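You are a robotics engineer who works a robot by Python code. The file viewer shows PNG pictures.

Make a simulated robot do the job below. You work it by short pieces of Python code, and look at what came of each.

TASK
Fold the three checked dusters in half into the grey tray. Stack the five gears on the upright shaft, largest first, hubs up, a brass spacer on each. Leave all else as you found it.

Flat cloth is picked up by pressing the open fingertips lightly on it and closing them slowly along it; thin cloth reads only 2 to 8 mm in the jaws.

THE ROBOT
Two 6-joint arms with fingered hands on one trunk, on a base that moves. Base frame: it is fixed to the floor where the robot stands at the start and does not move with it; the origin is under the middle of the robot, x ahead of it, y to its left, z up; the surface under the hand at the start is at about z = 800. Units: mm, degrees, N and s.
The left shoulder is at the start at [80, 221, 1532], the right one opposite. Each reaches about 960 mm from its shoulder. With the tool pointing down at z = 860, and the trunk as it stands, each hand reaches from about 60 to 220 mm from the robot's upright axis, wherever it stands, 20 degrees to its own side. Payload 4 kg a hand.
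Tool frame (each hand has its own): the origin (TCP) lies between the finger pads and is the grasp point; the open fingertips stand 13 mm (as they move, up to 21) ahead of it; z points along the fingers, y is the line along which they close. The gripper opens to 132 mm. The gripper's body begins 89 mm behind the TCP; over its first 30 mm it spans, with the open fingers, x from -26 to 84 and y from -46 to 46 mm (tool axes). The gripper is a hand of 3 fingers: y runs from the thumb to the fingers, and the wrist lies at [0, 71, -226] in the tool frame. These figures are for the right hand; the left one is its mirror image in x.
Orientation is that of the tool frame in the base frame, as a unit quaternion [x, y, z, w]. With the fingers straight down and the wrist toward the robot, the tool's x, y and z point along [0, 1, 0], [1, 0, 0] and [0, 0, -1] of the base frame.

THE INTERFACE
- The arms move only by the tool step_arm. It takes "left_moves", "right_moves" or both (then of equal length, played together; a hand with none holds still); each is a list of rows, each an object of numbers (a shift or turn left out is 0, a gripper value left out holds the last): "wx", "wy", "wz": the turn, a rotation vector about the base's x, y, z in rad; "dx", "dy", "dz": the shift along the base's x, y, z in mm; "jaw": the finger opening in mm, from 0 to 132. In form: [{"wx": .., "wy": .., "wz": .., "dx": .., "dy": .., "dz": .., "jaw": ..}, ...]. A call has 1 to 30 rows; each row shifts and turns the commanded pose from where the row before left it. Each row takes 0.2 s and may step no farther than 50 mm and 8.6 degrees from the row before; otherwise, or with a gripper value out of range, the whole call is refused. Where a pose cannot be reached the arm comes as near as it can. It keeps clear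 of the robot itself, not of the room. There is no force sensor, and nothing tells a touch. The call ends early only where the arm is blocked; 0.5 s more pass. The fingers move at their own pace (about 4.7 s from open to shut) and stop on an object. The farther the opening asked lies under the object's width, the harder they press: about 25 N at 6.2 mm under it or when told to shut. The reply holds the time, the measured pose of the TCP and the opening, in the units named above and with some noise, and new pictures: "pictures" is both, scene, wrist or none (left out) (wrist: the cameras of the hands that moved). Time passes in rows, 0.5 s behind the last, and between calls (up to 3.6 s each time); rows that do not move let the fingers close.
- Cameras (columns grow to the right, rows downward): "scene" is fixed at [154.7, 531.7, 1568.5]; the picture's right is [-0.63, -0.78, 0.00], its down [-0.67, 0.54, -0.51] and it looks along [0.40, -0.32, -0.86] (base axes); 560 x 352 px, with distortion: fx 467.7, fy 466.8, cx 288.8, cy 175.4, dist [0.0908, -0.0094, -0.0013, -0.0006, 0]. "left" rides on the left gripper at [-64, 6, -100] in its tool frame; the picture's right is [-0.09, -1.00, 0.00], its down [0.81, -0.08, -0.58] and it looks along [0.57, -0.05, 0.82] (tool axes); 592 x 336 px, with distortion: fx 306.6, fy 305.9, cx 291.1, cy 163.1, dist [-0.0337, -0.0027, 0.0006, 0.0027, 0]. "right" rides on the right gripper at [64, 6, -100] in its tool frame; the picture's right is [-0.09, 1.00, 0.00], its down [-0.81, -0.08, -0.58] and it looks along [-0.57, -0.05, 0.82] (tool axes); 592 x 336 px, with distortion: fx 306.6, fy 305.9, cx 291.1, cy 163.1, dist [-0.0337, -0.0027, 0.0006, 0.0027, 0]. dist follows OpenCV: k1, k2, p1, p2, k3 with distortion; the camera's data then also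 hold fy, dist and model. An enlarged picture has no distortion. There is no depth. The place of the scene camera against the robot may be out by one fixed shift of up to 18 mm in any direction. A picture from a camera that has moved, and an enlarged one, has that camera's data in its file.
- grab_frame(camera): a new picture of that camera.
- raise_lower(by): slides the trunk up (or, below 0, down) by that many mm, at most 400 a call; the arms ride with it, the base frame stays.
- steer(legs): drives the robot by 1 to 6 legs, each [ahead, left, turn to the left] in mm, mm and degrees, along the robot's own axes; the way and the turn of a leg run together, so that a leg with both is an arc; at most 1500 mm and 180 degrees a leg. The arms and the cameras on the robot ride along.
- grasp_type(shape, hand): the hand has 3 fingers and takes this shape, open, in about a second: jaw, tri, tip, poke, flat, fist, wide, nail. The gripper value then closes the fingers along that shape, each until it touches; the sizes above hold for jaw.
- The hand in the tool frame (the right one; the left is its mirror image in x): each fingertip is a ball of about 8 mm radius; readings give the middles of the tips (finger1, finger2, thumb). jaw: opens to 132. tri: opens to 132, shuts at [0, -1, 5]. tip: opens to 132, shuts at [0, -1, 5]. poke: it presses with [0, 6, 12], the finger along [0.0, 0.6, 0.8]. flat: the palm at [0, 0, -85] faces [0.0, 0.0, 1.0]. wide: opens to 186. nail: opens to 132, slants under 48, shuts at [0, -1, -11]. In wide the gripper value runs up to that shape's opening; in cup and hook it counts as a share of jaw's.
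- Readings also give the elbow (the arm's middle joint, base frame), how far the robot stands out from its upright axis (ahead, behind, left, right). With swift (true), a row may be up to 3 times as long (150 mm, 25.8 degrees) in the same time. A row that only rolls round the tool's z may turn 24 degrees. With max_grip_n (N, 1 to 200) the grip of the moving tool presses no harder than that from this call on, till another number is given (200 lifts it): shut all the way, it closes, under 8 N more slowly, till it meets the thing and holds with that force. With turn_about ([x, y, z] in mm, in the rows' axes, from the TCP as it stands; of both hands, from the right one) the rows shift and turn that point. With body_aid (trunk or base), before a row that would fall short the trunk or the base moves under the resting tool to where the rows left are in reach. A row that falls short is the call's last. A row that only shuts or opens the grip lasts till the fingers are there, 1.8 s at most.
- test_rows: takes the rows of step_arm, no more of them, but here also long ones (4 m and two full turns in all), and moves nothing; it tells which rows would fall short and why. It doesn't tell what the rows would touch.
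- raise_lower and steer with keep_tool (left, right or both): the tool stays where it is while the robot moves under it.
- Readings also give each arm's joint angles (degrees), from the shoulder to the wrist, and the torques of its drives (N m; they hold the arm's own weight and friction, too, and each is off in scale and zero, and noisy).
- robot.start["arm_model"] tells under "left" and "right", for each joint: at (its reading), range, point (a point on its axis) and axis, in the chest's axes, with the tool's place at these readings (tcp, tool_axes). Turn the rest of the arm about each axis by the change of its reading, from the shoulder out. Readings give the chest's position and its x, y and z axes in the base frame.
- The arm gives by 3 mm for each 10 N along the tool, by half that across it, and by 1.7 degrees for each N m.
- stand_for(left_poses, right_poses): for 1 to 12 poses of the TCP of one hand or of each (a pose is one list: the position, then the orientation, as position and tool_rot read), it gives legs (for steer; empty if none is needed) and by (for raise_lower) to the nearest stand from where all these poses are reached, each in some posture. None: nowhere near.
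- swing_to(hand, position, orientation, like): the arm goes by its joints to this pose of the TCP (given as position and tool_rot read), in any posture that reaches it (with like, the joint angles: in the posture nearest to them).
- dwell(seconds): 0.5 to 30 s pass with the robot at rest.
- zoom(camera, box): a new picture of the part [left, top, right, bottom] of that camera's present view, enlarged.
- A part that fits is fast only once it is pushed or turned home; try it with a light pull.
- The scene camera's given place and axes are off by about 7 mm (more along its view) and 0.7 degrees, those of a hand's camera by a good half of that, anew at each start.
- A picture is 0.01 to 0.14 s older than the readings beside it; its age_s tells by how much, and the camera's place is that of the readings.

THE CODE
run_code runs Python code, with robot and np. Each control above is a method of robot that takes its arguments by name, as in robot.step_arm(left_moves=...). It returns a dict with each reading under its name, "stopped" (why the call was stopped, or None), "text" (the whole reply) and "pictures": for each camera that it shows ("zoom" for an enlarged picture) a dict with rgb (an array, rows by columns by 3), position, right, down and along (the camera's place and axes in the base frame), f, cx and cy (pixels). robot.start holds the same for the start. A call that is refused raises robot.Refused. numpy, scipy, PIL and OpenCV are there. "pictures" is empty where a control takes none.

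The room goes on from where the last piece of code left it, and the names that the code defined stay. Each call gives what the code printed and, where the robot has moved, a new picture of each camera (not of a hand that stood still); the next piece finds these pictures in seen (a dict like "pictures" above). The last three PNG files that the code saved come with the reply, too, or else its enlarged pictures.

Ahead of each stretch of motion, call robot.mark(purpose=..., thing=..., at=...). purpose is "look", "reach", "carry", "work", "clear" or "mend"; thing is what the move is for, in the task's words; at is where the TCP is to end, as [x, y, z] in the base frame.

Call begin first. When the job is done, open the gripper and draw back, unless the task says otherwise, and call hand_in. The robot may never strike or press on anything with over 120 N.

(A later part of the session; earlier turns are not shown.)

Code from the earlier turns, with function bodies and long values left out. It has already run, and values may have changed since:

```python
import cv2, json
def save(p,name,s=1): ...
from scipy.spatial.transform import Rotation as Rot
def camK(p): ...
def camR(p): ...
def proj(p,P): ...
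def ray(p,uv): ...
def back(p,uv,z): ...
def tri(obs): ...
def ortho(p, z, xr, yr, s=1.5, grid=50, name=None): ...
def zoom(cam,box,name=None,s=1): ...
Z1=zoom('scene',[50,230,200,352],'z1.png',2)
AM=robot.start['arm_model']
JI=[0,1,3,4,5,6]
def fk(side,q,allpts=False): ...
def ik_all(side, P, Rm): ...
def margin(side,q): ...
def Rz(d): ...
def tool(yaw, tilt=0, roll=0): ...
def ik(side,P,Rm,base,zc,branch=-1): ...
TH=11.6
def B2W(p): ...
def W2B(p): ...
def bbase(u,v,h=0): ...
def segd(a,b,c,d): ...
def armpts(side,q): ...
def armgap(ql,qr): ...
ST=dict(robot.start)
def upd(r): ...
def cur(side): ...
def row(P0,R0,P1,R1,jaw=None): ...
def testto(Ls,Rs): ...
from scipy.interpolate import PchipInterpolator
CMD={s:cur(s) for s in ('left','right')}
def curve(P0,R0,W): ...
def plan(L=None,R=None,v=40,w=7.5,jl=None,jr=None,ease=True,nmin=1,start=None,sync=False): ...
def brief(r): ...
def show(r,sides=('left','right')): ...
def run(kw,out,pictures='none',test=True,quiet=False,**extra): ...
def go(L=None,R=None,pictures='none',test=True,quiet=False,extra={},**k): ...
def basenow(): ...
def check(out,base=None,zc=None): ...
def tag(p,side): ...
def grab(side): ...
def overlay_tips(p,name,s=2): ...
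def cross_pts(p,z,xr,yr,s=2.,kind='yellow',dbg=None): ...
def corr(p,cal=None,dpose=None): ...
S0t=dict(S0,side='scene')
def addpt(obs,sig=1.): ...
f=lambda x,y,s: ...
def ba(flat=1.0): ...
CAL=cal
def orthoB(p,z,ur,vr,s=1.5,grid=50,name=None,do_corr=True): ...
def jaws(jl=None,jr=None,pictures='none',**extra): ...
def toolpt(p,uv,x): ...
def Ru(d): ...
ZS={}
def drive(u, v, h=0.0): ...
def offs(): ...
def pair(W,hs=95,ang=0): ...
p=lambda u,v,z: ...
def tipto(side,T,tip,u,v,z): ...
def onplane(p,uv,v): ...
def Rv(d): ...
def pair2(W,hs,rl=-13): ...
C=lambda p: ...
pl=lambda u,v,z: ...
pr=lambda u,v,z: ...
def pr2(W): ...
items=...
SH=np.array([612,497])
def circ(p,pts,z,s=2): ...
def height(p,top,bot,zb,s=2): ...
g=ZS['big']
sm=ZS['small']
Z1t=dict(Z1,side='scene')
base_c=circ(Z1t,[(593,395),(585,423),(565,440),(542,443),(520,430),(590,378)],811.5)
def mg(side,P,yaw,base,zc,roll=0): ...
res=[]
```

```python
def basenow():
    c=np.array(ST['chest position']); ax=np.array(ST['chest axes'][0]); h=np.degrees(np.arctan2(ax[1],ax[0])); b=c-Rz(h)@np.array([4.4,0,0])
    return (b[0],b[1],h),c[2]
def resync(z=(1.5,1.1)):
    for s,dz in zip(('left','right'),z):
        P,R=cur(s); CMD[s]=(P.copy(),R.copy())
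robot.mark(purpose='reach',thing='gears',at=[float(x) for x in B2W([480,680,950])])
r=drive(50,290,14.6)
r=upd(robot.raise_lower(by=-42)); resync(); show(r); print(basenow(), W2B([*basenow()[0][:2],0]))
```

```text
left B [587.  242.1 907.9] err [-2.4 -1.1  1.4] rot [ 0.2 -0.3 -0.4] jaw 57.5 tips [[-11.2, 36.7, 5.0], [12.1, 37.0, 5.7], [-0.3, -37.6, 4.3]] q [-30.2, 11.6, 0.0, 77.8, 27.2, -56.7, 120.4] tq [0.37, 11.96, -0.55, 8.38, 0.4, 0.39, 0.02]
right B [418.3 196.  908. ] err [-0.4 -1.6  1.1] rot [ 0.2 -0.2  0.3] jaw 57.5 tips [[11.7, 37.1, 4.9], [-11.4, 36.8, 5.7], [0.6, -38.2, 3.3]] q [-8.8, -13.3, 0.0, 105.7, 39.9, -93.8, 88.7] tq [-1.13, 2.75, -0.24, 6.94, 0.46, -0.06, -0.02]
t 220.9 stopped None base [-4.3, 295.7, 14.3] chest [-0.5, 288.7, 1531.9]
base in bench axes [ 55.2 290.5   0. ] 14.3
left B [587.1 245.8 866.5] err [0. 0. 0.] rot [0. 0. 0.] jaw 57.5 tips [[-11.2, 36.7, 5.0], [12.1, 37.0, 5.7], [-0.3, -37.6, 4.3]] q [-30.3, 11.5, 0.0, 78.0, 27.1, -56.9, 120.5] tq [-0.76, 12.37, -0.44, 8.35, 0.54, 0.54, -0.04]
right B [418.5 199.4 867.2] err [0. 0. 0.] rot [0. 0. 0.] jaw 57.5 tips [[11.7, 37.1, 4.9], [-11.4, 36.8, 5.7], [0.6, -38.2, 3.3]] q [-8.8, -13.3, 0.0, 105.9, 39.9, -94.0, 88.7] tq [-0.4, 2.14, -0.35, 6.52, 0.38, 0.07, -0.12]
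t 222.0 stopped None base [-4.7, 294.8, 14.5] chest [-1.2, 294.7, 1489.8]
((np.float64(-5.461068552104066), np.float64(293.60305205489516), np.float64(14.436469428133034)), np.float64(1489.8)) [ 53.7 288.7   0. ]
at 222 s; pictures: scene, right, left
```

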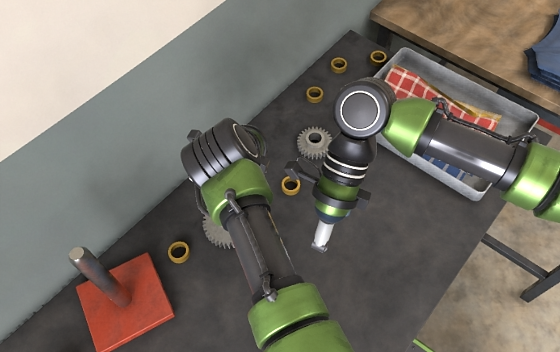

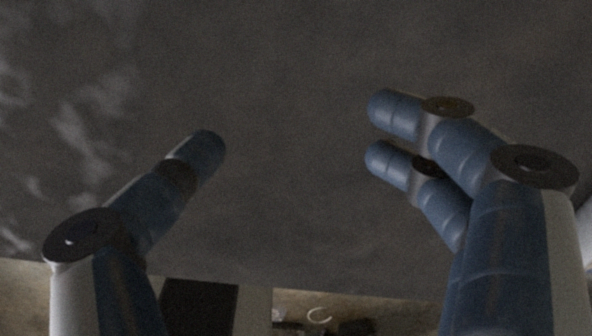

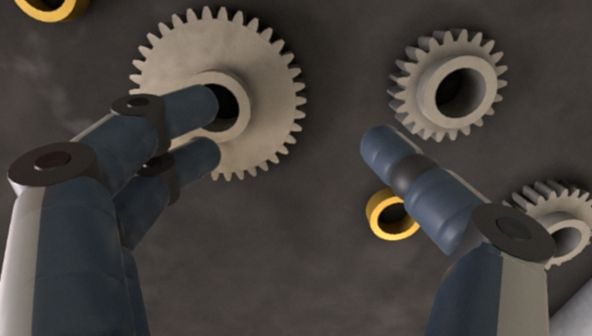

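```python
GL=tag(seen['left'],'left')
def chest():
    return np.array(ST['chest position']),np.array(ST['chest axes']).T
def fkw(side,q,allpts=False):
    b,z=basenow(); Rb=Rz(b[2]); c=np.array([b[0],b[1],z])+Rb@np.array([4.4,0,0])
    P,R,pts=fk(side,q,True)
    return (c+Rb@P,Rb@R,[c+Rb@p for p in pts]) if allpts else (c+Rb@P,Rb@R)
SHAFT=np.array([611.,495.5,1012.])
def spheres(side,P,R,q,jaw=60):
    m=1 if side=='right' else -1; a=jaw/2+8
    S=[((0,a,5),8),((12,a,5),8),((-12,a,5),8),((0,-a,4),8),((12,min(a+14,72),-15),11),((-12,min(a+14,72),-15),11),((0,-min(a+10,72),-14),11),((12,56,-49),13),((-12,56,-49),13),((0,-56,-49),13),
       ((0,22,-110),30),((0,-22,-110),30),((m*66,6,-108),22),((m*40,6,-125),15),((0,27,-172),46),((0,71,-226),62)]
    out=[(P+R@np.array(c,float),r) for c,r in S]
    pts=fkw(side,q,True)[2]
    for t in (0,.25,.5,.75): out.append((pts[3]+(pts[5]-pts[3])*t,72 if t<.3 else 50))
    return out
def clear(out,jaw=60,verbose=True):
    b,z=basenow(); rep={}; S={}
    for s,(P,Q) in out.items():
        w=[];sh=[];lo=[];mm=[];S[s]=[]
        for i in range(len(P)):
            q=ik(s,P[i],Q[i],b,z)
            if q is None: mm.append(-99); S[s].append(None); continue
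            mm.append(margin(s,q)); sp=spheres(s,P[i],Q[i],q,jaw); S[s].append(sp)
            X=W2B(np.array([c for c,r in sp])); r=np.array([r for c,r in sp])
            w.append((711-X[:,0]-r).min()); lo.append((X[:,2]-r).min())
            dz=np.maximum(0,X[:,2]-SHAFT[2]); dr=np.maximum(0,np.linalg.norm(X[:,:2]-SHAFT[:2],axis=1)-12.5); sh.append((np.hypot(dz,dr)-r).min())
        print(s,'n',len(P)-1,'joint',int(min(mm)),'wall',int(min(w)),'shaft',int(min(sh)),'lowest',int(min(lo)))
        if verbose: print('   shaft',[int(x) for x in sh]); print('   low',[int(x) for x in lo])
    for s in ('left','right'):
        if s not in S:
            P,R=cur(s); S[s]=[spheres(s,P,R,np.array(ST[s+'_joint angles']),ST[s+'_grip_width'])]*len(next(iter(S.values())))
    g=[]
    for a,c in zip(S['left'],S['right']):
        if a is None or c is None: continue
        A=np.array([x for x,r in a]);Bc=np.array([x for x,r in c]); g.append((np.linalg.norm(A[:,None]-Bc[None],axis=2)-np.array([r for x,r in a])[:,None]-np.array([r for x,r in c])[None]).min())
    print('arm gap',int(min(g)))
def jway(side,qs,P1,R1,n=40):
    # waypoints along a joint-space curve from the present pose through qs to (P1,R1)
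    b,z=basenow(); P0,R0=CMD[side]
    Q=np.array([ik(side,P0,R0,b,z)]+list(qs)+[ik(side,P1,R1,b,z)])
    d=np.r_[0,np.cumsum(np.abs(np.diff(Q,axis=0)).max(1))]; t=np.linspace(0,1,n+1)[1:-1]
    return [fkw(side,q) for q in PchipInterpolator(d/d[-1],Q)(t)]+[(np.array(P1),R1)]
def qat(side,P,yaw,tilt=0,roll=0): return ik(side,B2W(P),tool(TH+yaw,tilt,roll),*basenow())
PLk=B2W([490,690,935]); RLk=tool(TH-105)
PRk=B2W([440,60,900]); RRk=tool(TH+115)
print(qat('left',[490,690,935],-105),qat('right',[440,60,900],115))
ql=qat('left',[440,400,910],60)
print(ql)
WL=jway('left',[ql],PLk,RLk); WR=jway('right',[],PRk,RRk)
kw,out=plan(WL,WR,v=45,w=8.2,jl=125,jr=55); clear(out,jaw=125)
print(W2B(out['left'][0])[::3]); print(W2B(out['right'][0])[::3])
```

```text
[  14.4   -2.1    0.   106.   -33.4  -81.6 -124. ] [  -8.3  -17.1    0.   114.1  -38.7  -86.7 -105.3]
[ -11.2   -3.9    0.   103.7   40.  -111.5   79.7]
left n 34 joint 3 wall 59 shaft -11 lowest 851
   shaft [147, 142, 133, 121, 112, 107, 105, 108, 114, 101, 81, 62, 45, 30, 17, 3, -6, -10, -11, -11, -11, -11, -8, -7, 0, 11, 24, 38, 54, 73, 92, 114, 133, 147, 153]
   low [851, 851, 852, 852, 855, 861, 869, 880, 892, 897, 899, 901, 902, 902, 902, 902, 901, 899, 897, 895, 892, 889, 886, 884, 882, 881, 881, 882, 885, 889, 896, 903, 912, 919, 922]
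right n 34 joint 20 wall 121 shaft 270 lowest 834
   shaft [277, 277, 276, 274, 273, 272, 271, 271, 271, 272, 274, 276, 279, 283, 288, 294, 290, 283, 278, 273, 271, 270, 271, 274, 279, 287, 294, 303, 314, 327, 342, 357, 362, 362, 363]
   low [854, 853, 850, 847, 843, 840, 838, 836, 835, 834, 834, 834, 834, 835, 835, 836, 837, 838, 839, 840, 842, 843, 845, 847, 849, 851, 854, 857, 861, 865, 870, 876, 882, 886, 887]
arm gap 21
[[587.1 245.8 866.5]
 [548.2 288.9 868.5]
 [477.  352.2 886.2]
 [444.5 401.3 910.5]
 [495.7 419.8 921.4]
 [533.2 442.6 937.5]
 [552.8 467.9 949.7]
 [555.6 496.1 951.3]
 [545.8 530.8 942.3]
 [528.6 575.8 930.2]
 [508.3 631.5 925.4]
 [491.7 684.2 933.3]]
[[418.5 199.4 867.2]
 [440.2 187.8 865.4]
 [473.  173.4 868.9]
 [499.  165.5 877.7]
 [516.5 163.1 887.6]
 [524.6 163.6 895.5]
 [523.5 163.5 899.4]
 [514.4 159.1 898.9]
 [499.2 147.3 895.5]
 [480.1 126.3 892.2]
 [459.2  95.7 892.7]
 [441.8  63.6 899. ]]
at 222 s; pictures: none, as the robot has not moved
```

```python
print(CAL)
print({s:AM[s]['range'] for s in AM if s in('left','right')})
p=grab('scene'); save(p,'sc.png',2)
```

```text
{'scene': array([-5.4,  2. , -9.8,  0.3, -0.2,  0. ]), 'left': array([ 0.2,  2. , -2. , -0.5, -0.5, -0. ]), 'right': array([-0.8,  1. , -2.7, -0.1,  0. ,  0.3])}
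{'left': [[-107.0, 107.0], [-66.0, 124.0], [0.0, 0.0], [2.0, 147.0], [-164.0, 164.0], [-115.0, 115.0], [-172.0, 172.0]], 'right': [[-107.0, 107.0], [-66.0, 124.0], [0.0, 0.0], [2.0, 147.0], [-164.0, 164.0], [-115.0, 115.0], [-172.0, 172.0]]}
at 222 s; pictures: sc.png
```

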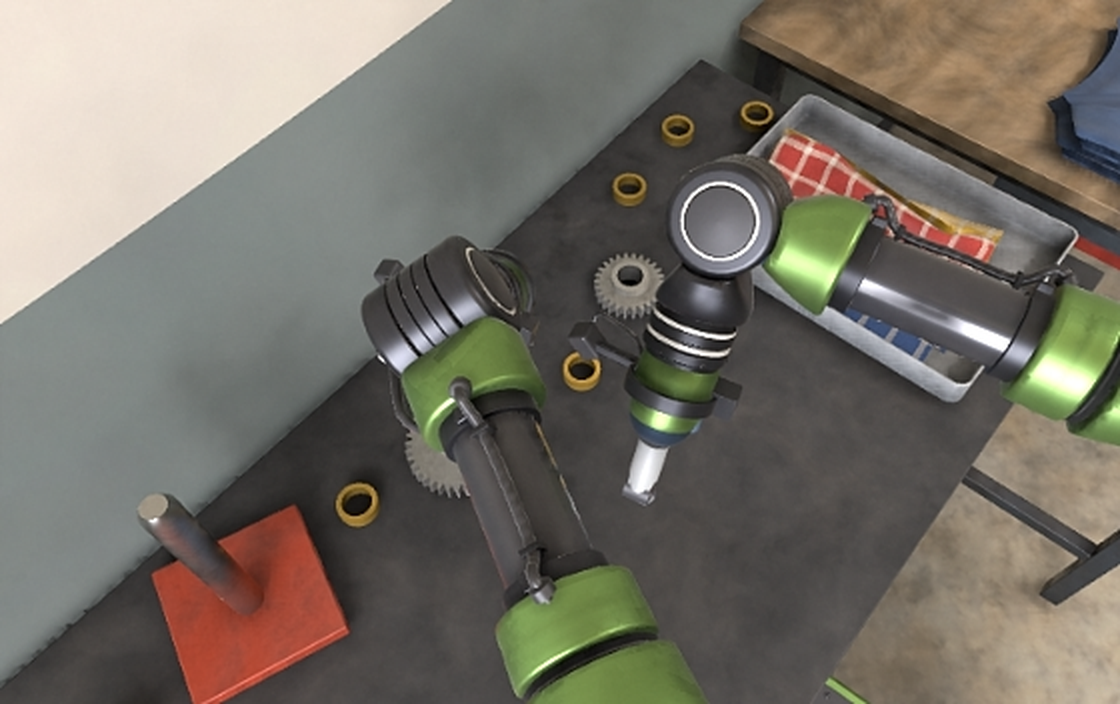

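```python
PLk=B2W([490,690,935]); RLk=tool(TH-105); PRk=B2W([440,60,900]); RRk=tool(TH+115)
b,z=basenow()
print('left end',ik('left',PLk,RLk,b,z),'right end',ik('right',PRk,RRk,b,z))
for u in (360,420,480):
  for v in (300,450,600):
    print(u,v,[ (lambda q:None if q is None else int(margin('left',q)))(qat('left',[u,v,910],y)) for y in (90,60,30,0,-30,-60,-90)])
print()
for u in (360,420,480):
  for v in (-50,60,180):
    print(u,v,[ (lambda q:None if q is None else int(margin('right',q)))(qat('right',[u,v,900],y)) for y in (-90,-60,-30,0,30,60,90,115)])
for y in (90,60,30,0,-30,-60,-90): print(y,qat('left',[420,450,910],y),qat('right',[420,60,900],-y))
print(JI, ST["left joints allow a turn about the tool's z of"],ST["right joints allow a turn about the tool's z of"])
```

```text
left end [  14.4   -2.1    0.   106.   -33.4  -81.6 -124. ] right end [  -8.3  -17.1    0.   114.1  -38.7  -86.7 -105.3]
360 300 [32, 16, -1, -15, -23, -22, -13]
360 450 [18, 0, -15, -23, -23, -15, 0]
360 600 [-3, -17, -24, -22, -13, 2, 21]
420 300 [33, 13, -3, -16, -22, -19, -8]
420 450 [16, -1, -15, -24, -23, -13, 1]
420 600 [0, -15, -23, -23, -14, 0, 19]
480 300 [31, 12, -3, -15, -20, -16, -4]
480 450 [16, -1, -15, -22, -21, -11, 4]
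480 600 [2, -12, -21, -22, -13, 0, 18]

360 -50 [-6, -18, -23, -18, -7, 9, 27, 24]
360 60 [7, -8, -19, -22, -17, -5, 11, 24]
360 180 [27, 7, -8, -19, -23, -17, -5, 8]
420 -50 [-3, -16, -22, -20, -9, 6, 25, 30]
420 60 [8, -8, -19, -23, -18, -5, 11, 28]
420 180 [24, 5, -10, -20, -22, -15, -2, 12]
480 -50 [0, -13, -21, -19, -9, 5, 24, 38]
480 60 [9, -6, -18, -22, -17, -4, 12, 28]
480 180 [22, 4, -10, -20, -21, -13, 1, 15]
90 [ -1.4 -12.9   0.  112.3  40.5 -98.2  95.1] [  19.5  -14.5    0.   111.9   39.9 -106.5   82.1]
60 [  -3.2   -7.5    0.   107.3   38.7 -116.5   73. ] [  16.    -9.6    0.   107.6   33.9 -123.    59.4]
30 [  -7.3   -3.4    0.   103.2   28.8 -130.9   47.5] [  10.8   -6.4    0.   104.6   19.7 -134.5   31.4]
0 [ -12.6   -1.3    0.   100.9    9.6 -139.    14.7] [   4.8   -5.5    0.   103.7   -1.9 -138.3   -2.9]
-30 [ -18.2   -1.5    0.   101.2  -14.  -138.1  -21.9] [  -1.2   -6.8    0.   105.   -22.7 -133.1  -36.4]
-60 [ -23.3   -4.1    0.   103.9  -31.4 -128.4  -53.1] [  -6.2  -10.3    0.   108.3  -35.5 -120.6  -63.4]
-90 [ -27.    -8.5    0.   108.3  -39.5 -113.1  -77.6] [  -9.2  -15.4    0.   112.7  -40.3 -103.5  -85.6]
[0, 1, 3, 4, 5, 6] [200.0, -30.0] [70.0, -30.0]
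at 222 s; pictures: none, as the robot has not moved
```

```python
def turnway(side,pts,y0,y1,lean,az,roll0=0,n=24,pw=1.0,ts=(0,1)):
    pts=np.array(pts,float); d=np.r_[0,np.cumsum(np.linalg.norm(np.diff(pts,axis=0),axis=1))]; d/=d[-1]
    W=[]
    for t in np.linspace(0,1,n+1)[1:]:
        P=PchipInterpolator(d,pts)(t); y=y0+(y1-y0)*t
        tt=np.clip((t-ts[0])/(ts[1]-ts[0]),0,1)
        a=lean*np.sin(np.pi*tt)**pw
        ax=Rz(TH+az)@np.array([0,-1.,0])
        W.append((B2W(P),Rot.from_rotvec(np.radians(a)*ax).as_matrix()@tool(TH+y,0,roll0*(1-t))))
    return W
def yawof(R): return np.degrees(np.arctan2(R[1,1],R[0,1]))-TH
for s in CMD: print(s,W2B(CMD[s][0]),yawof(CMD[s][1]),W2B(CMD[s][1][:,2]))
L=turnway('left',[W2B(CMD['left'][0]),[500,300,905],[450,450,930],[460,600,935],[490,690,935]],93,-105,34,0,roll0=-10)
R=turnway('right',[W2B(CMD['right'][0]),[430,110,900],[440,60,900]],-87,115,34,0,ts=(0,.95))
kw,out=plan(L,R,w=8.3,jl=125,jr=55); print(len(kw['left_moves'])); check(out); clear(out,100)
```

```text
left [587.1 245.8 866.5] 105.18717537593878 [ 0.2  0.  -1. ]
right [418.5 199.4 867.2] -74.88942107904565 [ 0.  0. -1.]
30
left margins [52, 54, 55, 50, 46, 42, 39, 35, 31, 27, 24, 20, 16, 13, 10, 7, 6, 4, 4, 4, 6, 8, 10, 13, 17, 21, 24, 28, 31, 32, 33]
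right margins [20, 22, 26, 24, 22, 21, 19, 18, 17, 17, 16, 15, 15, 14, 13, 11, 10, 9, 8, 8, 8, 8, 9, 11, 12, 14, 17, 19, 23, 26, 28]
gap [151, 155, 159, 159, 156, 149, 147, 151, 160, 172, 189, 208, 230, 254, 277, 292, 301, 308, 315, 323, 332, 343, 355, 369, 383, 398, 414, 430, 436, 438, 439]
left n 30 joint 4 wall 59 shaft 86 lowest 851
   shaft [147, 145, 142, 138, 136, 141, 143, 138, 133, 128, 122, 117, 111, 106, 102, 98, 95, 91, 88, 86, 86, 87, 91, 97, 105, 113, 122, 132, 142, 149, 153]
   low [851, 851, 852, 856, 861, 870, 875, 878, 879, 880, 880, 880, 881, 881, 882, 884, 886, 888, 891, 895, 900, 904, 909, 913, 917, 919, 921, 920, 920, 921, 922]
right n 30 joint 8 wall 205 shaft 277 lowest 851
   shaft [277, 281, 289, 290, 291, 293, 297, 301, 306, 312, 318, 325, 333, 341, 340, 337, 335, 334, 334, 336, 338, 342, 346, 345, 344, 344, 345, 348, 353, 360, 363]
   low [854, 855, 857, 858, 858, 858, 857, 856, 854, 853, 852, 851, 851, 851, 853, 855, 858, 861, 865, 869, 873, 877, 880, 883, 886, 885, 885, 886, 887, 887, 887]
arm gap 12
at 222 s; pictures: none, as the robot has not moved
```

```python
print(TH, basenow())
def gaps(out,jaw=60):
    b,z=basenow(); g=[]
    for i in range(len(out['left'][0])):
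        S=[spheres(s,out[s][0][i],out[s][1][i],ik(s,out[s][0][i],out[s][1][i],b,z),jaw) for s in ('left','right')]
        A=np.array([x for x,r in S[0]]);Bc=np.array([x for x,r in S[1]]); D=np.linalg.norm(A[:,None]-Bc[None],axis=2)-np.array([r for x,r in S[0]])[:,None]-np.array([r for x,r in S[1]])[None]
        g.append((int(D.min()),)+tuple(int(k) for k in np.unravel_index(D.argmin(),D.shape)))
    print(g)
L=turnway('left',[W2B(CMD['left'][0]),[530,330,905],[460,460,930],[460,600,935],[490,690,935]],105.2,-105,38,0,roll0=-10)
R=turnway('right',[W2B(CMD['right'][0]),[420,110,900],[440,60,900]],-74.9,115,36,0,ts=(0,.97))
kw,out=plan(L,R,w=8.5,jl=125,jr=55); print(len(kw['left_moves'])); check(out); clear(out,100); gaps(out)
```

```text
11.6 ((np.float64(-5.461068552104066), np.float64(293.60305205489516), np.float64(14.436469428133034)), np.float64(1489.8))
29
left margins [52, 54, 55, 52, 48, 44, 40, 36, 32, 29, 25, 22, 19, 16, 13, 11, 10, 9, 8, 9, 10, 13, 15, 18, 22, 25, 28, 31, 32, 33]
right margins [20, 20, 19, 17, 16, 15, 15, 15, 15, 15, 15, 15, 15, 15, 14, 14, 13, 12, 12, 12, 12, 13, 14, 15, 17, 19, 21, 24, 26, 28]
gap [151, 152, 152, 154, 159, 167, 178, 191, 206, 222, 240, 258, 278, 298, 310, 318, 325, 331, 337, 345, 353, 363, 373, 386, 399, 414, 429, 435, 438, 439]
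left n 29 joint 8 wall 59 shaft 78 lowest 851
   shaft [147, 145, 140, 134, 123, 113, 104, 94, 86, 81, 79, 79, 81, 83, 83, 82, 80, 78, 78, 80, 84, 89, 97, 107, 115, 124, 133, 143, 150, 153]
   low [851, 852, 856, 863, 871, 877, 880, 881, 881, 880, 880, 880, 880, 880, 881, 883, 885, 888, 892, 897, 902, 907, 912, 916, 919, 921, 920, 920, 921, 922]
right n 29 joint 12 wall 205 shaft 277 lowest 849
   shaft [277, 277, 278, 280, 284, 289, 294, 301, 308, 316, 325, 334, 343, 341, 339, 338, 338, 338, 340, 343, 347, 350, 353, 355, 354, 353, 354, 356, 360, 363]
   low [854, 855, 856, 857, 856, 856, 855, 853, 852, 850, 850, 849, 850, 851, 853, 856, 859, 863, 867, 871, 875, 879, 883, 885, 884, 884, 885, 886, 886, 887]
arm gap 26
[(36, 14, 12), (36, 11, 12), (31, 11, 12), (26, 11, 12), (27, 11, 12), (31, 11, 12), (41, 11, 12), (53, 11, 12), (68, 11, 12), (85, 11, 12), (104, 11, 12), (113, 12, 12), (123, 12, 12), (138, 12, 12), (156, 12, 12), (179, 12, 12), (200, 12, 15), (206, 15, 15), (214, 15, 15), (222, 15, 15), (232, 15, 15), (243, 15, 15), (256, 15, 15), (271, 15, 15), (287, 19, 15), (295, 16, 17), (294, 16, 17), (297, 16, 17), (300, 16, 17), (302, 16, 17)]
at 222 s; pictures: none, as the robot has not moved
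```

```python
L=turnway('left',[W2B(CMD['left'][0]),[540,330,905],[460,460,930],[460,600,935],[490,690,935]],105.2,-105,38,0,roll0=-10)
R=turnway('right',[W2B(CMD['right'][0]),[395,120,895],[440,60,900]],-74.9,115,36,0,ts=(0,.97))
kw,out=plan(L,R,w=8.5,jl=lambda t:57.5+min(1,t*1.0)*67.5,jr=lambda t:57.5+t*52.5); print(len(kw['left_moves'])); clear(out,100,False); gaps(out)
robot.mark(purpose='reach',thing='gears',at=[float(x) for x in PLk])
r=run(kw,out)
GL2=grab('left'); GR2=grab('right'); save(GL2,'l.png',2); save(GR2,'r.png',2)
```

```text
29
left n 29 joint 8 wall 59 shaft 73 lowest 851
right n 29 joint 12 wall 205 shaft 277 lowest 846
arm gap 36
[(36, 14, 12), (37, 11, 12), (36, 11, 12), (37, 11, 12), (41, 11, 12), (49, 11, 12), (59, 11, 12), (72, 11, 12), (86, 11, 12), (102, 11, 12), (119, 11, 12), (133, 12, 12), (141, 12, 12), (153, 12, 12), (170, 12, 12), (191, 12, 12), (207, 12, 15), (214, 15, 15), (221, 15, 15), (229, 15, 15), (238, 15, 15), (249, 15, 15), (261, 15, 15), (275, 19, 15), (288, 19, 15), (296, 16, 17), (295, 16, 17), (297, 16, 17), (300, 16, 17), (302, 16, 17)]
left B [490.1 690.6 934.8] err [-0.   0.6 -0.2] rot [-0.2  0.1  0.1] jaw 124.4 tips [[-11.5, 71.6, 5.1], [12.2, 70.3, 4.8], [-0.3, -71.1, 4.7]] q [14.6, -2.3, 0.0, 106.6, -33.2, -81.8, -124.2] tq [-0.66, 7.11, -0.17, 8.49, -0.35, 0.27, 0.06]
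right B [439.5  60.2 899. ] err [-0.5  0.1 -1. ] rot [-0.2  0.2  0.1] jaw 110.8 tips [[12.3, 62.8, 5.5], [-11.7, 63.1, 6.0], [0.1, -63.7, 3.6]] q [-8.3, -17.4, 0.0, 114.4, -38.7, -86.7, -105.4] tq [-0.61, 1.59, -0.54, 6.97, -0.58, 0.09, -0.05]
t 228.8 stopped None base [-4.7, 294.8, 14.5] chest [-2.2, 295.0, 1489.9]
at 229 s; pictures: scene, right, left, l.png, r.png
```

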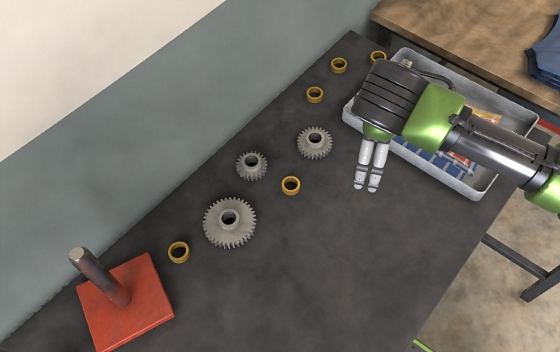

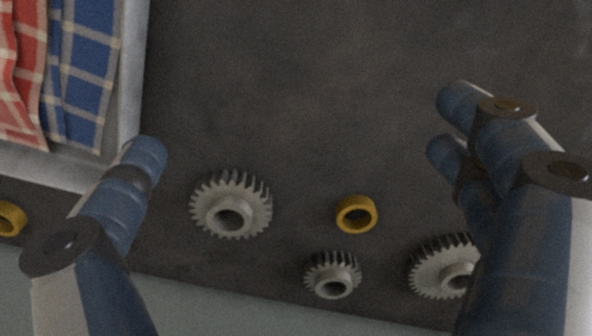

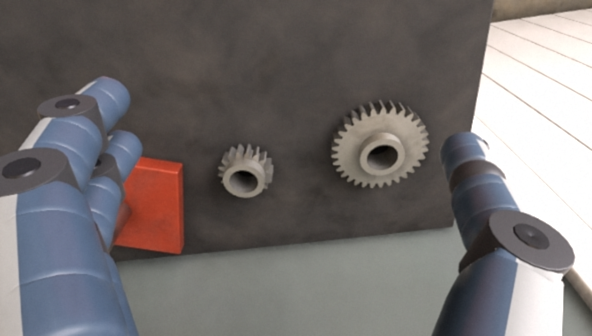

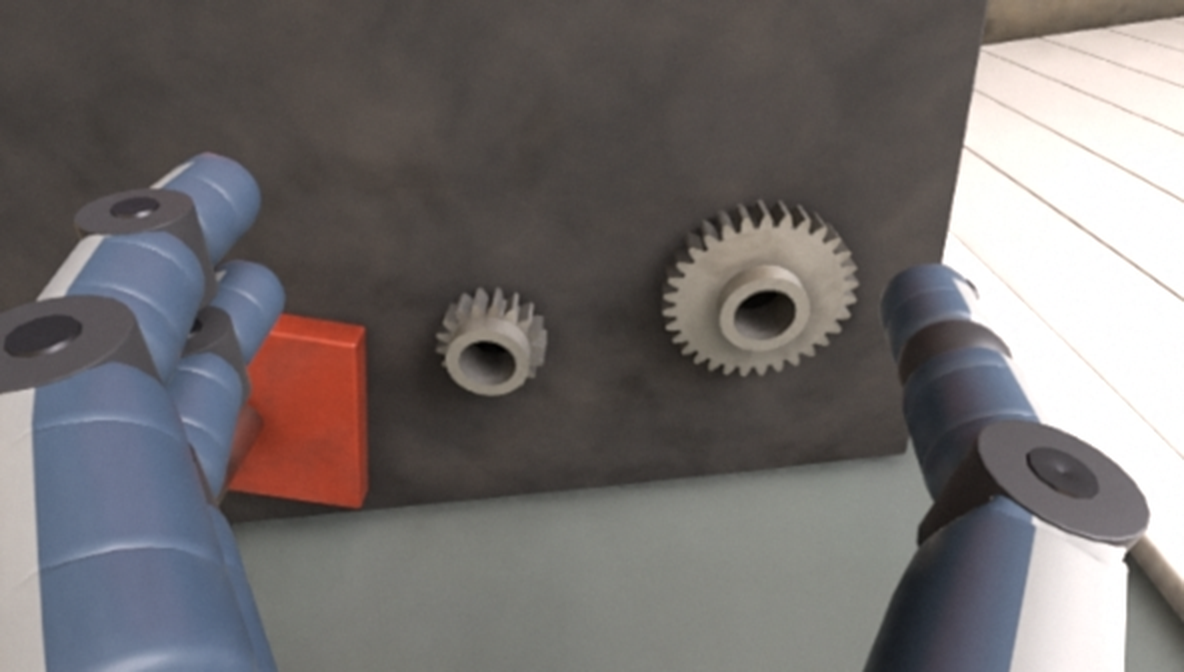

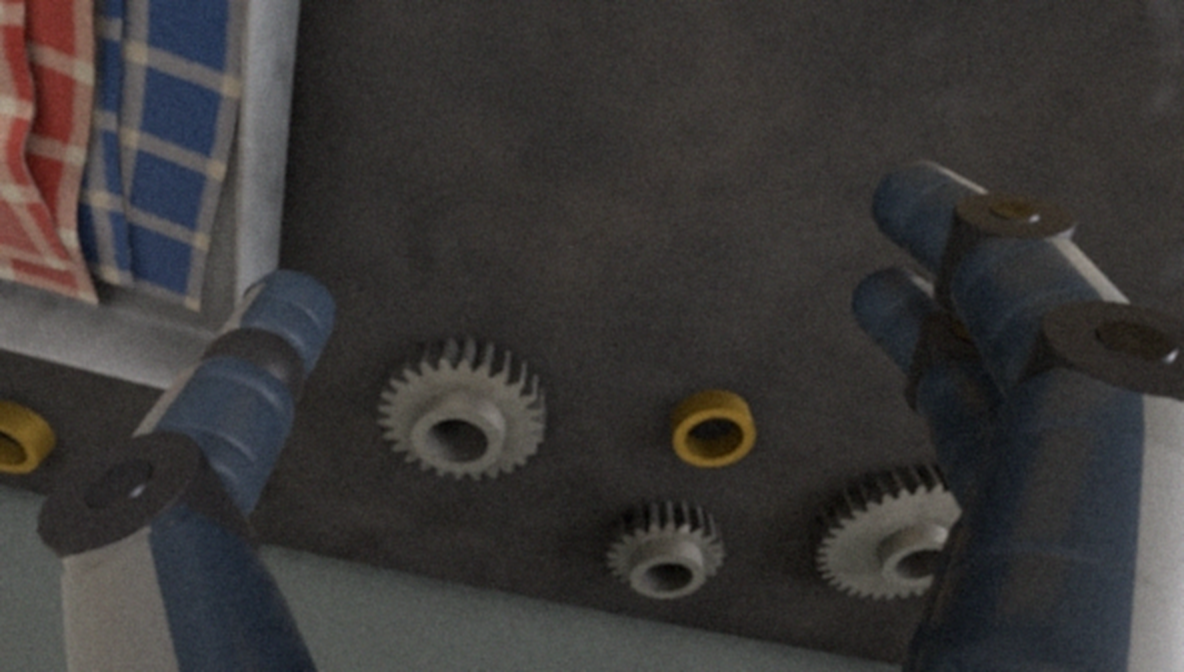

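```python
def zat(side,Pb,half=70,name=None):
    # enlarged picture around a bench point, tagged
    p=grab(side); uv=proj(corr(p),B2W(Pb))[0]; H,W=p['rgb'].shape[:2]
    hw=half; hh=half*H/W
    x0=np.clip(uv[0]-hw,0,W-2*hw); y0=np.clip(uv[1]-hh,0,H-2*hh)
    return tag(zoom(side,[x0,y0,x0+2*hw,y0+2*hh],name),side)
def patch(p,c,z,r=60,s=4):
    return orthoB(p,z,(c[0]-r,c[0]+r),(c[1]-r,c[1]+r),s=s,grid=20)
ZD=zat('left',[583,755,815],100); ZE=zat('left',[610,645,815],70)
ZB=zat('right',[569,48,815],80); ZC=zat('right',[629,169,815],70); ZS2=zat('right',[543,154,812],60)
ZA=zat('scene',[578,284,815],60)
ims=[patch(ZD,(580,760),813.5),patch(ZE,(600,640),813.5),patch(ZA,(580,280),813.5),patch(ZB,(560,40),813.5),patch(ZC,(620,160),813.5),patch(ZS2,(540,160),812.5)]
save(np.vstack([np.hstack(ims[:3]),np.hstack(ims[3:])]),'a.png')
```

```text
at 229 s; pictures: a.png
```

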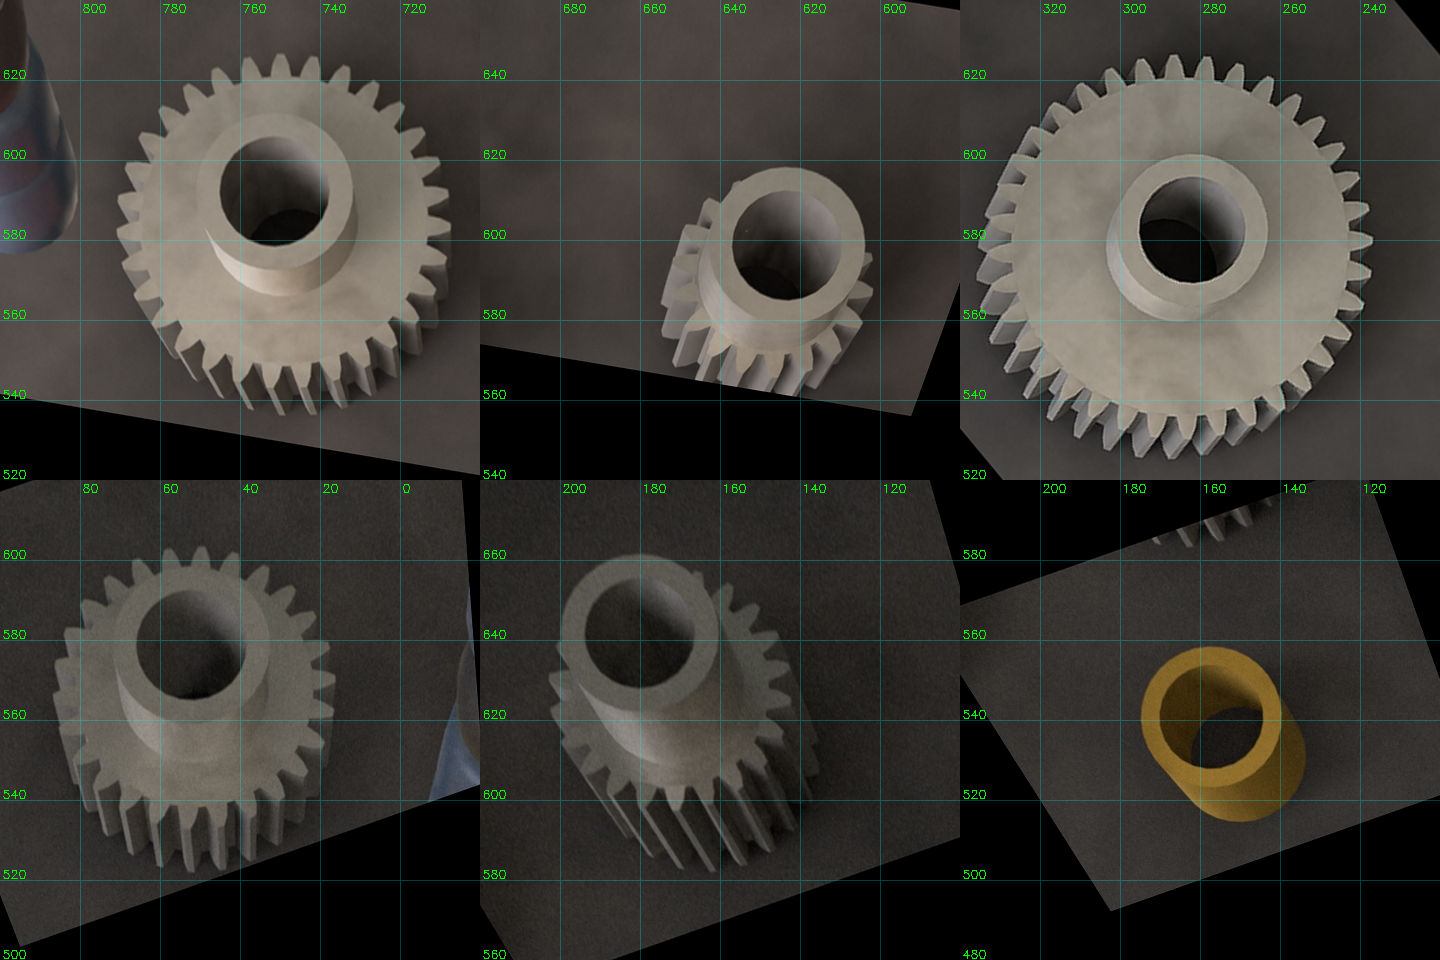

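```python
ZT=zat('scene',[611,495.5,1005],32,'t.png'); ZP=zat('scene',[611,495.5,860],80,'p.png')
print(ZT['rgb'].shape, ZT['f'])
for y in (130,140,150,160,170):
    print(y,[ (lambda q:None if q is None else int(margin('right',q)))(qat('right',P,y)) for P in ([579,285,815],[612,381,815],[611,495,935],[611,495,1055],[543,154,815],[569,49,815],[629,169,815])],qat('right',[611,495,1000],y))
for y in (-110,-120,-130,-140,-150,-160):
    print(y,[ (lambda q:None if q is None else int(margin('left',q)))(qat('left',P,y)) for P in ([585,749,815],[591,626,815],[611,495,935],[611,495,1055],[612,381,815])],qat('left',[611,495,1000],y))
```

```text
(350, 560, 3) 4012.2
130 [36, 22, 21, 11, 42, 52, 46] [-45.6  45.4   0.   45.9 -39.7 -96.5 -84.4]
140 [42, 32, 33, 16, 48, 46, 52] [-45.7  42.2   0.   51.7 -39.9 -92.1 -93.7]
150 [48, 39, 37, 20, 52, 34, 52] [ -45.6   39.5    0.    56.7  -38.9  -87.4 -102.9]
160 [54, 44, 41, 25, 40, 19, 40] [ -45.2   37.     0.    61.   -36.8  -82.6 -112.2]
170 [45, 48, 46, 30, 27, 3, 26] [ -44.7   34.8    0.    64.7  -33.6  -77.8 -121.7]
-110 [55, 48, 23, 8, 34] [ -13.2   15.9    0.    94.6  -40.   -99.8 -110.6]
-120 [43, 54, 28, 13, 39] [ -12.8   14.1    0.    97.1  -37.2  -94.3 -118.7]
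-130 [29, 46, 34, 18, 45] [ -12.2   12.5    0.    99.3  -33.5  -89.  -127.1]
-140 [14, 33, 39, 23, 50] [ -11.2   11.     0.   101.3  -28.8  -84.2 -136. ]
-150 [-2, 19, 30, 23, 56] [ -10.     9.8    0.   102.9  -23.2  -80.  -145.5]
-160 [3, 3, 19, 13, 45] [  -8.6    8.9    0.   104.1  -16.7  -76.7 -155.7]
at 229 s; pictures: t.png, p.png
```

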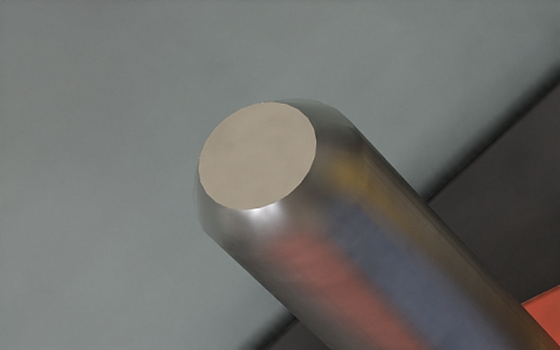

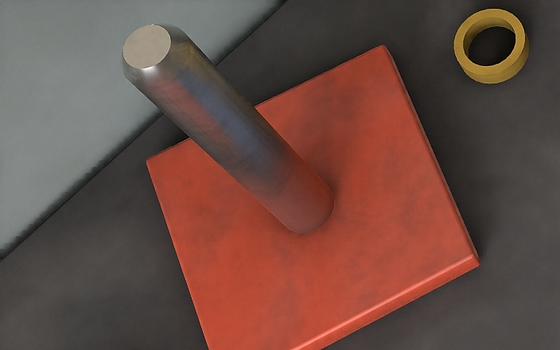

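```python
from scipy import ndimage, optimize
def ringfit(p,c0,z,radii,search=6,s=8,draw=True,scale=True,half=None):
    half=half or max(radii)+search+8
    ur=(c0[0]-half,c0[0]+half); vr=(c0[1]-half,c0[1]+half)
    im=orthoB(p,z,ur,vr,s=s,grid=0)
    g=ndimage.gaussian_filter(im.astype(float).mean(2),1.6); g=np.sqrt(g+8)
    gy,gx=np.gradient(g); a=np.linspace(0,2*np.pi,120,endpoint=False); ca,sa=np.cos(a),np.sin(a)
    def sc(x,blur=None):
        GX,GY=blur or (gx,gy); t=0
        for r in radii:
            rr=r*x[2]; col=(vr[1]-x[1])*s+rr*s*ca; rw=(ur[1]-x[0])*s+rr*s*sa
            d=ndimage.map_coordinates(GX,[rw,col],order=1)*ca+ndimage.map_coordinates(GY,[rw,col],order=1)*sa
            t+=np.sqrt(np.abs(d)+1e-3).mean()
        return -t
    bl=(ndimage.gaussian_filter(gx,2),ndimage.gaussian_filter(gy,2))
    best=min((sc((c0[0]+du,c0[1]+dv,1),bl),du,dv) for du in np.arange(-search,search+.1,.5) for dv in np.arange(-search,search+.1,.5))
    x0=np.array([c0[0]+best[1],c0[1]+best[2],1.])
    if scale:
        x=optimize.minimize(sc,x0,method='Nelder-Mead',options=dict(initial_simplex=[x0,x0+[.3,0,0],x0+[0,.3,0],x0+[0,0,.015]],xatol=1e-3,fatol=1e-6)).x
    else:
        x=np.r_[optimize.minimize(lambda y:sc((y[0],y[1],1)),x0[:2],method='Nelder-Mead',options=dict(initial_simplex=[x0[:2],x0[:2]+[.3,0],x0[:2]+[0,.3]],xatol=1e-3,fatol=1e-6)).x,1]
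    im=np.clip(im*(170/max(60,np.percentile(im,97))),0,255).astype(np.uint8)
    for r in radii:
        for k in range(0,120,3): cv2.circle(im,(int(round((vr[1]-x[1])*s+r*x[2]*s*ca[k])),int(round((ur[1]-x[0])*s+r*x[2]*s*sa[k]))),1,(255,0,0),-1)
    cv2.drawMarker(im,(int(half*s),int(half*s)),(0,255,255),cv2.MARKER_CROSS,14)
    return x,cv2.resize(im,(400,400),interpolation=cv2.INTER_AREA)
HUB=(13.1,18.6); SP=(13.1,17.5)
def sheet(ims,name='a.png',n=4):
    ims=list(ims)+[np.zeros_like(ims[0])]*((-len(ims))%n if len(ims)>n else 0)
    save(np.vstack([np.hstack(ims[i:i+n]) for i in range(0,len(ims),n)]),name)
ZS1=zat('scene',[612,381,812],32); ZS3=zat('scene',[648,-52,812],32); ZS4=zat('scene',[660,-152,812],32)
ims=[]
for n,p,c,z,rad in [('A',ZA,(579,285),823.5,HUB),('D',ZD,(585,749),823.5,HUB),('E',ZE,(591,626),823.5,HUB),('B',ZB,(569,50),823.5,HUB),('C',ZC,(631,172),823.5,HUB),('S2',ZS2,(543,156),812.5,SP),('S1',ZS1,(612,381),812.5,SP),('S3',ZS3,(648,-52),812.5,SP),('S4',ZS4,(660,-152),812.5,SP),('top',ZT,(611,495.5),1012,(8.7,))]:
    x,im=ringfit(p,c,z,rad); ims.append(im); print(n,np.round(x[:2],1),'%.3f'%x[2])
sheet(ims)
```

```text
A [578.4 284.8] 0.999
D [584.9 749.2] 0.999
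E [591.2 626.8] 1.001
B [568.3  51.5] 0.996
C [628.  172.7] 0.999
S2 [541.  157.2] 0.998
S1 [606.3 382.8] 1.005
S3 [646.8 -50.9] 1.003
S4 [ 658.1 -151.8] 1.002
top [611.1 495.2] 0.987
at 229 s; pictures: a.png
```

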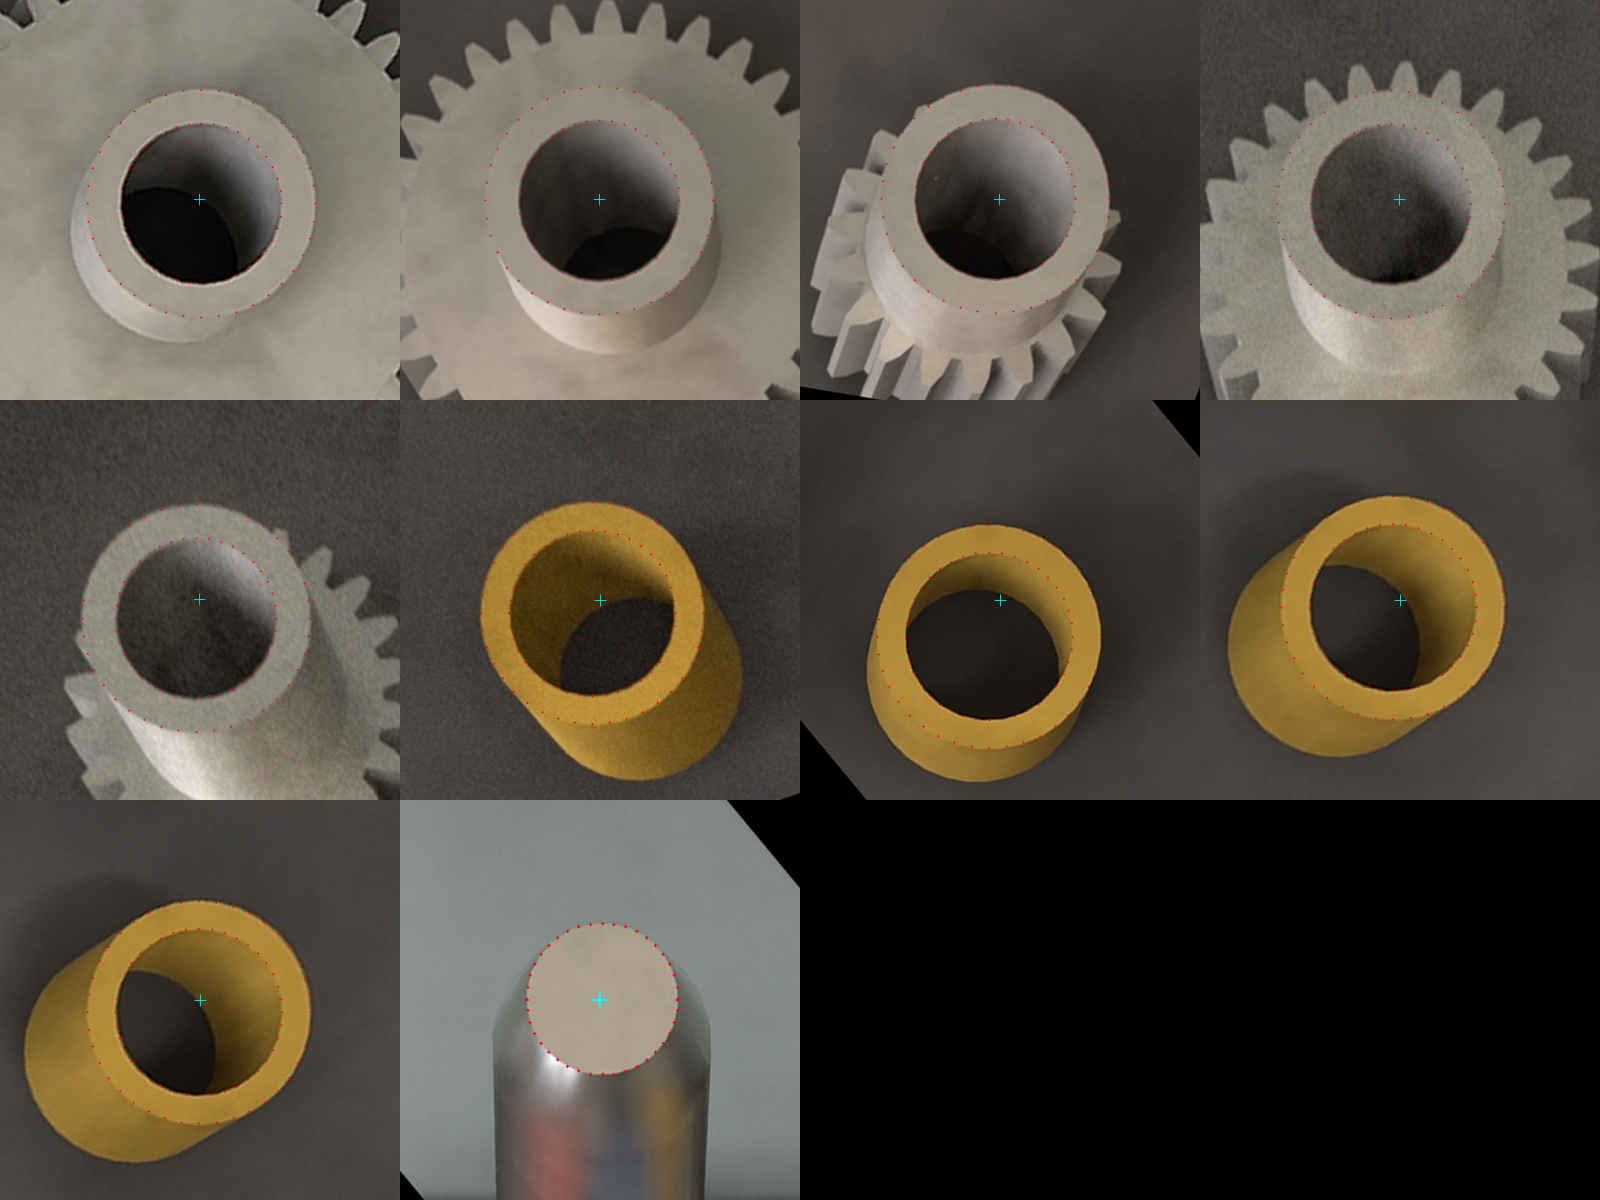

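```python
POS={'A':(578.4,284.8),'D':(584.9,749.2),'E':(591.2,626.8),'B':(568.5,50),'C':(628.5,171),'S1':(606.3,382.8),'S2':(542,156),'S3':(646.8,-50.9),'S4':(658.1,-151.8),'S5':(604,-226)}
YR=160; RR=tool(TH+YR)
def Wp(c,z): return B2W([c[0],c[1],z])
kw,out=plan(R=[(Wp((520,190),895),tool(TH+140)),(Wp(POS['A'],858),RR)],jr=118)
clear(out,118,False)
robot.mark(purpose='reach',thing='largest gear',at=[float(x) for x in Wp(POS['A'],815)])
r=run(kw,out)
Z1=zat('right',[*POS['A'],823.5],70)
x,im=ringfit(Z1,POS['A'],823.5,HUB); print(np.round(x,3)); sheet([im])
```

```text
right n 10 joint 28 wall 53 shaft 149 lowest 845
arm gap 201
right B [576.8 284.8 856.6] err [-1.6 -0.3 -1.4] rot [-0.1  0.2 -0. ] jaw 118.7 tips [[11.9, 67.0, 5.2], [-11.4, 67.4, 6.1], [0.7, -67.9, 3.8]] q [-30.2, 8.3, 0.0, 81.2, -33.8, -66.9, -119.8] tq [-1.2, 8.75, 0.05, 7.05, -0.52, 0.29, -0.05]
t 231.3 stopped None base [-4.7, 294.8, 14.5] chest [-1.5, 295.9, 1489.9]
[576.1 285.9   1. ]
at 231 s; pictures: scene, right, a.png
```

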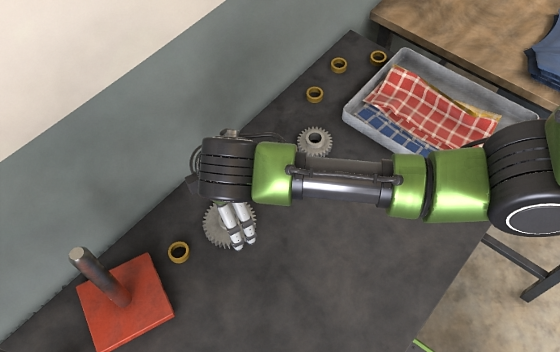

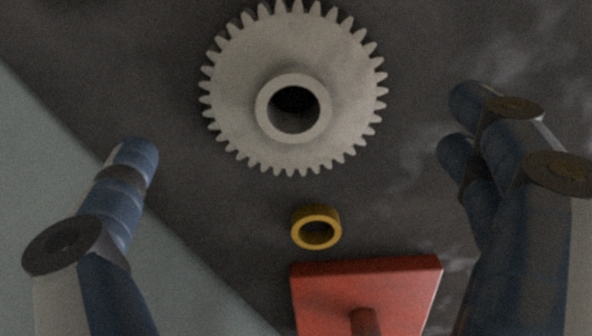

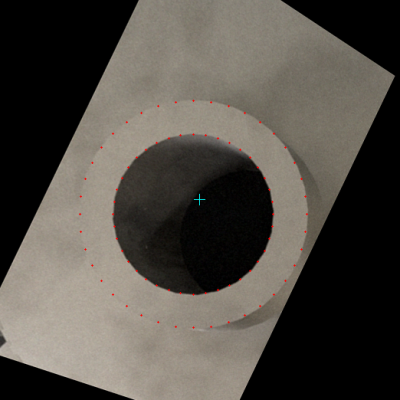

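```python
Z2=zat('right',[*POS['S1'],812.5],50); x2,im2=ringfit(Z2,POS['S1'],812.5,SP); print('S1',np.round(x2,3))
Z3=zat('right',[611,495.5,830],60)
im3=orthoB(Z3,812,(571,651),(470,550),s=5,grid=10); im4=orthoB(ZP,812,(571,651),(470,550),s=5,grid=10)
sheet([im2,im3,im4],'b.png')
def cmdfor(side,Pb):
    # commanded position that should give this measured one
    return B2W(Pb)-(cur(side)[0]-CMD[side][0])
T=cmdfor('right',[577,285.6,814.8])
kw,out=plan(R=[(T,RR)],v=18,jr=112); r=run(kw,out)
```

```text
S1 [603.7 382.4   1. ]
right B [577.7 285.3 814.7] err [-0.9 -0.5 -1.5] rot [0.  0.2 0.1] jaw 112.2 tips [[12.0, 63.0, 5.3], [-12.0, 63.7, 5.0], [-0.1, -65.3, 5.1]] q [-30.1, 9.7, 0.0, 72.3, -36.0, -60.6, -115.0] tq [-0.7, 8.93, -0.88, 6.74, -0.54, 0.28, 0.0]
t 232.6 stopped None base [-4.7, 294.8, 14.5] chest [-1.5, 295.9, 1489.9]
at 233 s; pictures: scene, right, b.png
```

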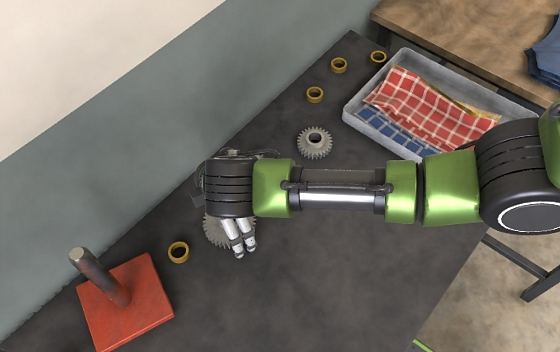

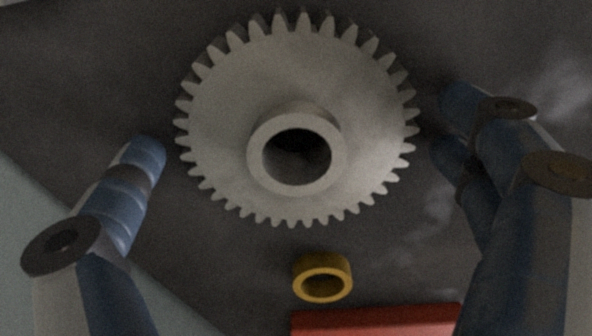

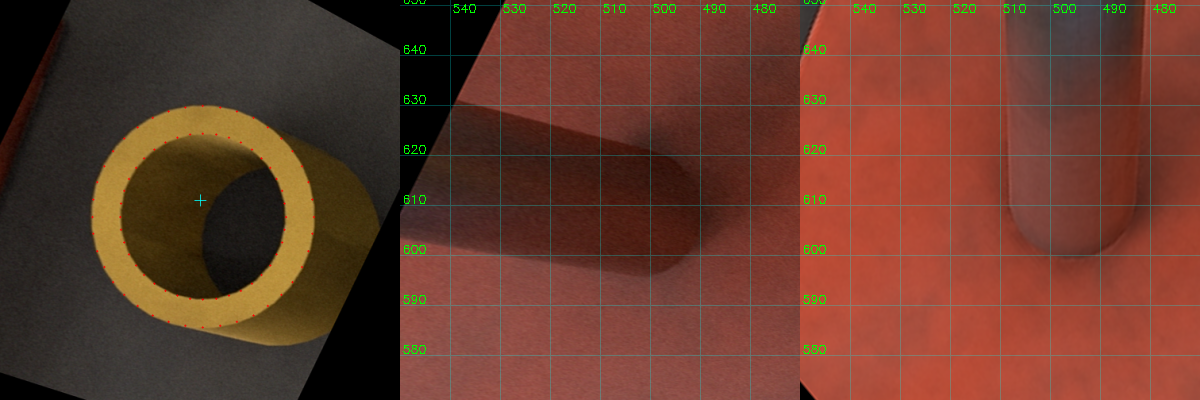

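```python
Z4=zat('right',[577,285.6,823.5],90); x4,im4=ringfit(Z4,(577,285.6),823.5,HUB); print('before',np.round(x4,3))
r=jaws(jr=[80],max_grip_n=200)
def inhand(side,zoff,rad,half=90):
    # centre of the held ring against the TCP (bench axes); zoff: its top above the TCP
    P=W2B(cur(side)[0]); p=zat(side,[P[0],P[1],P[2]+zoff],half); x,im=ringfit(p,P[:2],P[2]+zoff,rad)
    return x[:2]-P[:2],x[2],im,p
d,sc,im,p=inhand('right',823.5-W2B(cur('right')[0])[2],HUB); print('in hand',np.round(d,2),round(sc,3)); sheet([im4,im])
```

```text
before [576.1 286.1   1. ]
right B [577.8 285.5 814.6] err [-0.8 -0.2 -1.6] rot [0.  0.2 0.1] jaw 83.6 tips [[12.5, 50.0, 4.6], [-11.6, 49.9, 4.7], [0.3, -51.1, 3.9]] q [-30.1, 9.7, 0.0, 72.3, -35.9, -60.6, -115.0] tq [-0.52, 8.54, -0.61, 7.58, -0.58, -0.04, -0.23]
t 234.9 stopped None base [-4.7, 294.8, 14.5] chest [-1.2, 296.1, 1489.9]
in hand [-1.7  0.7] 1.004
at 235 s; pictures: scene, right, a.png
```

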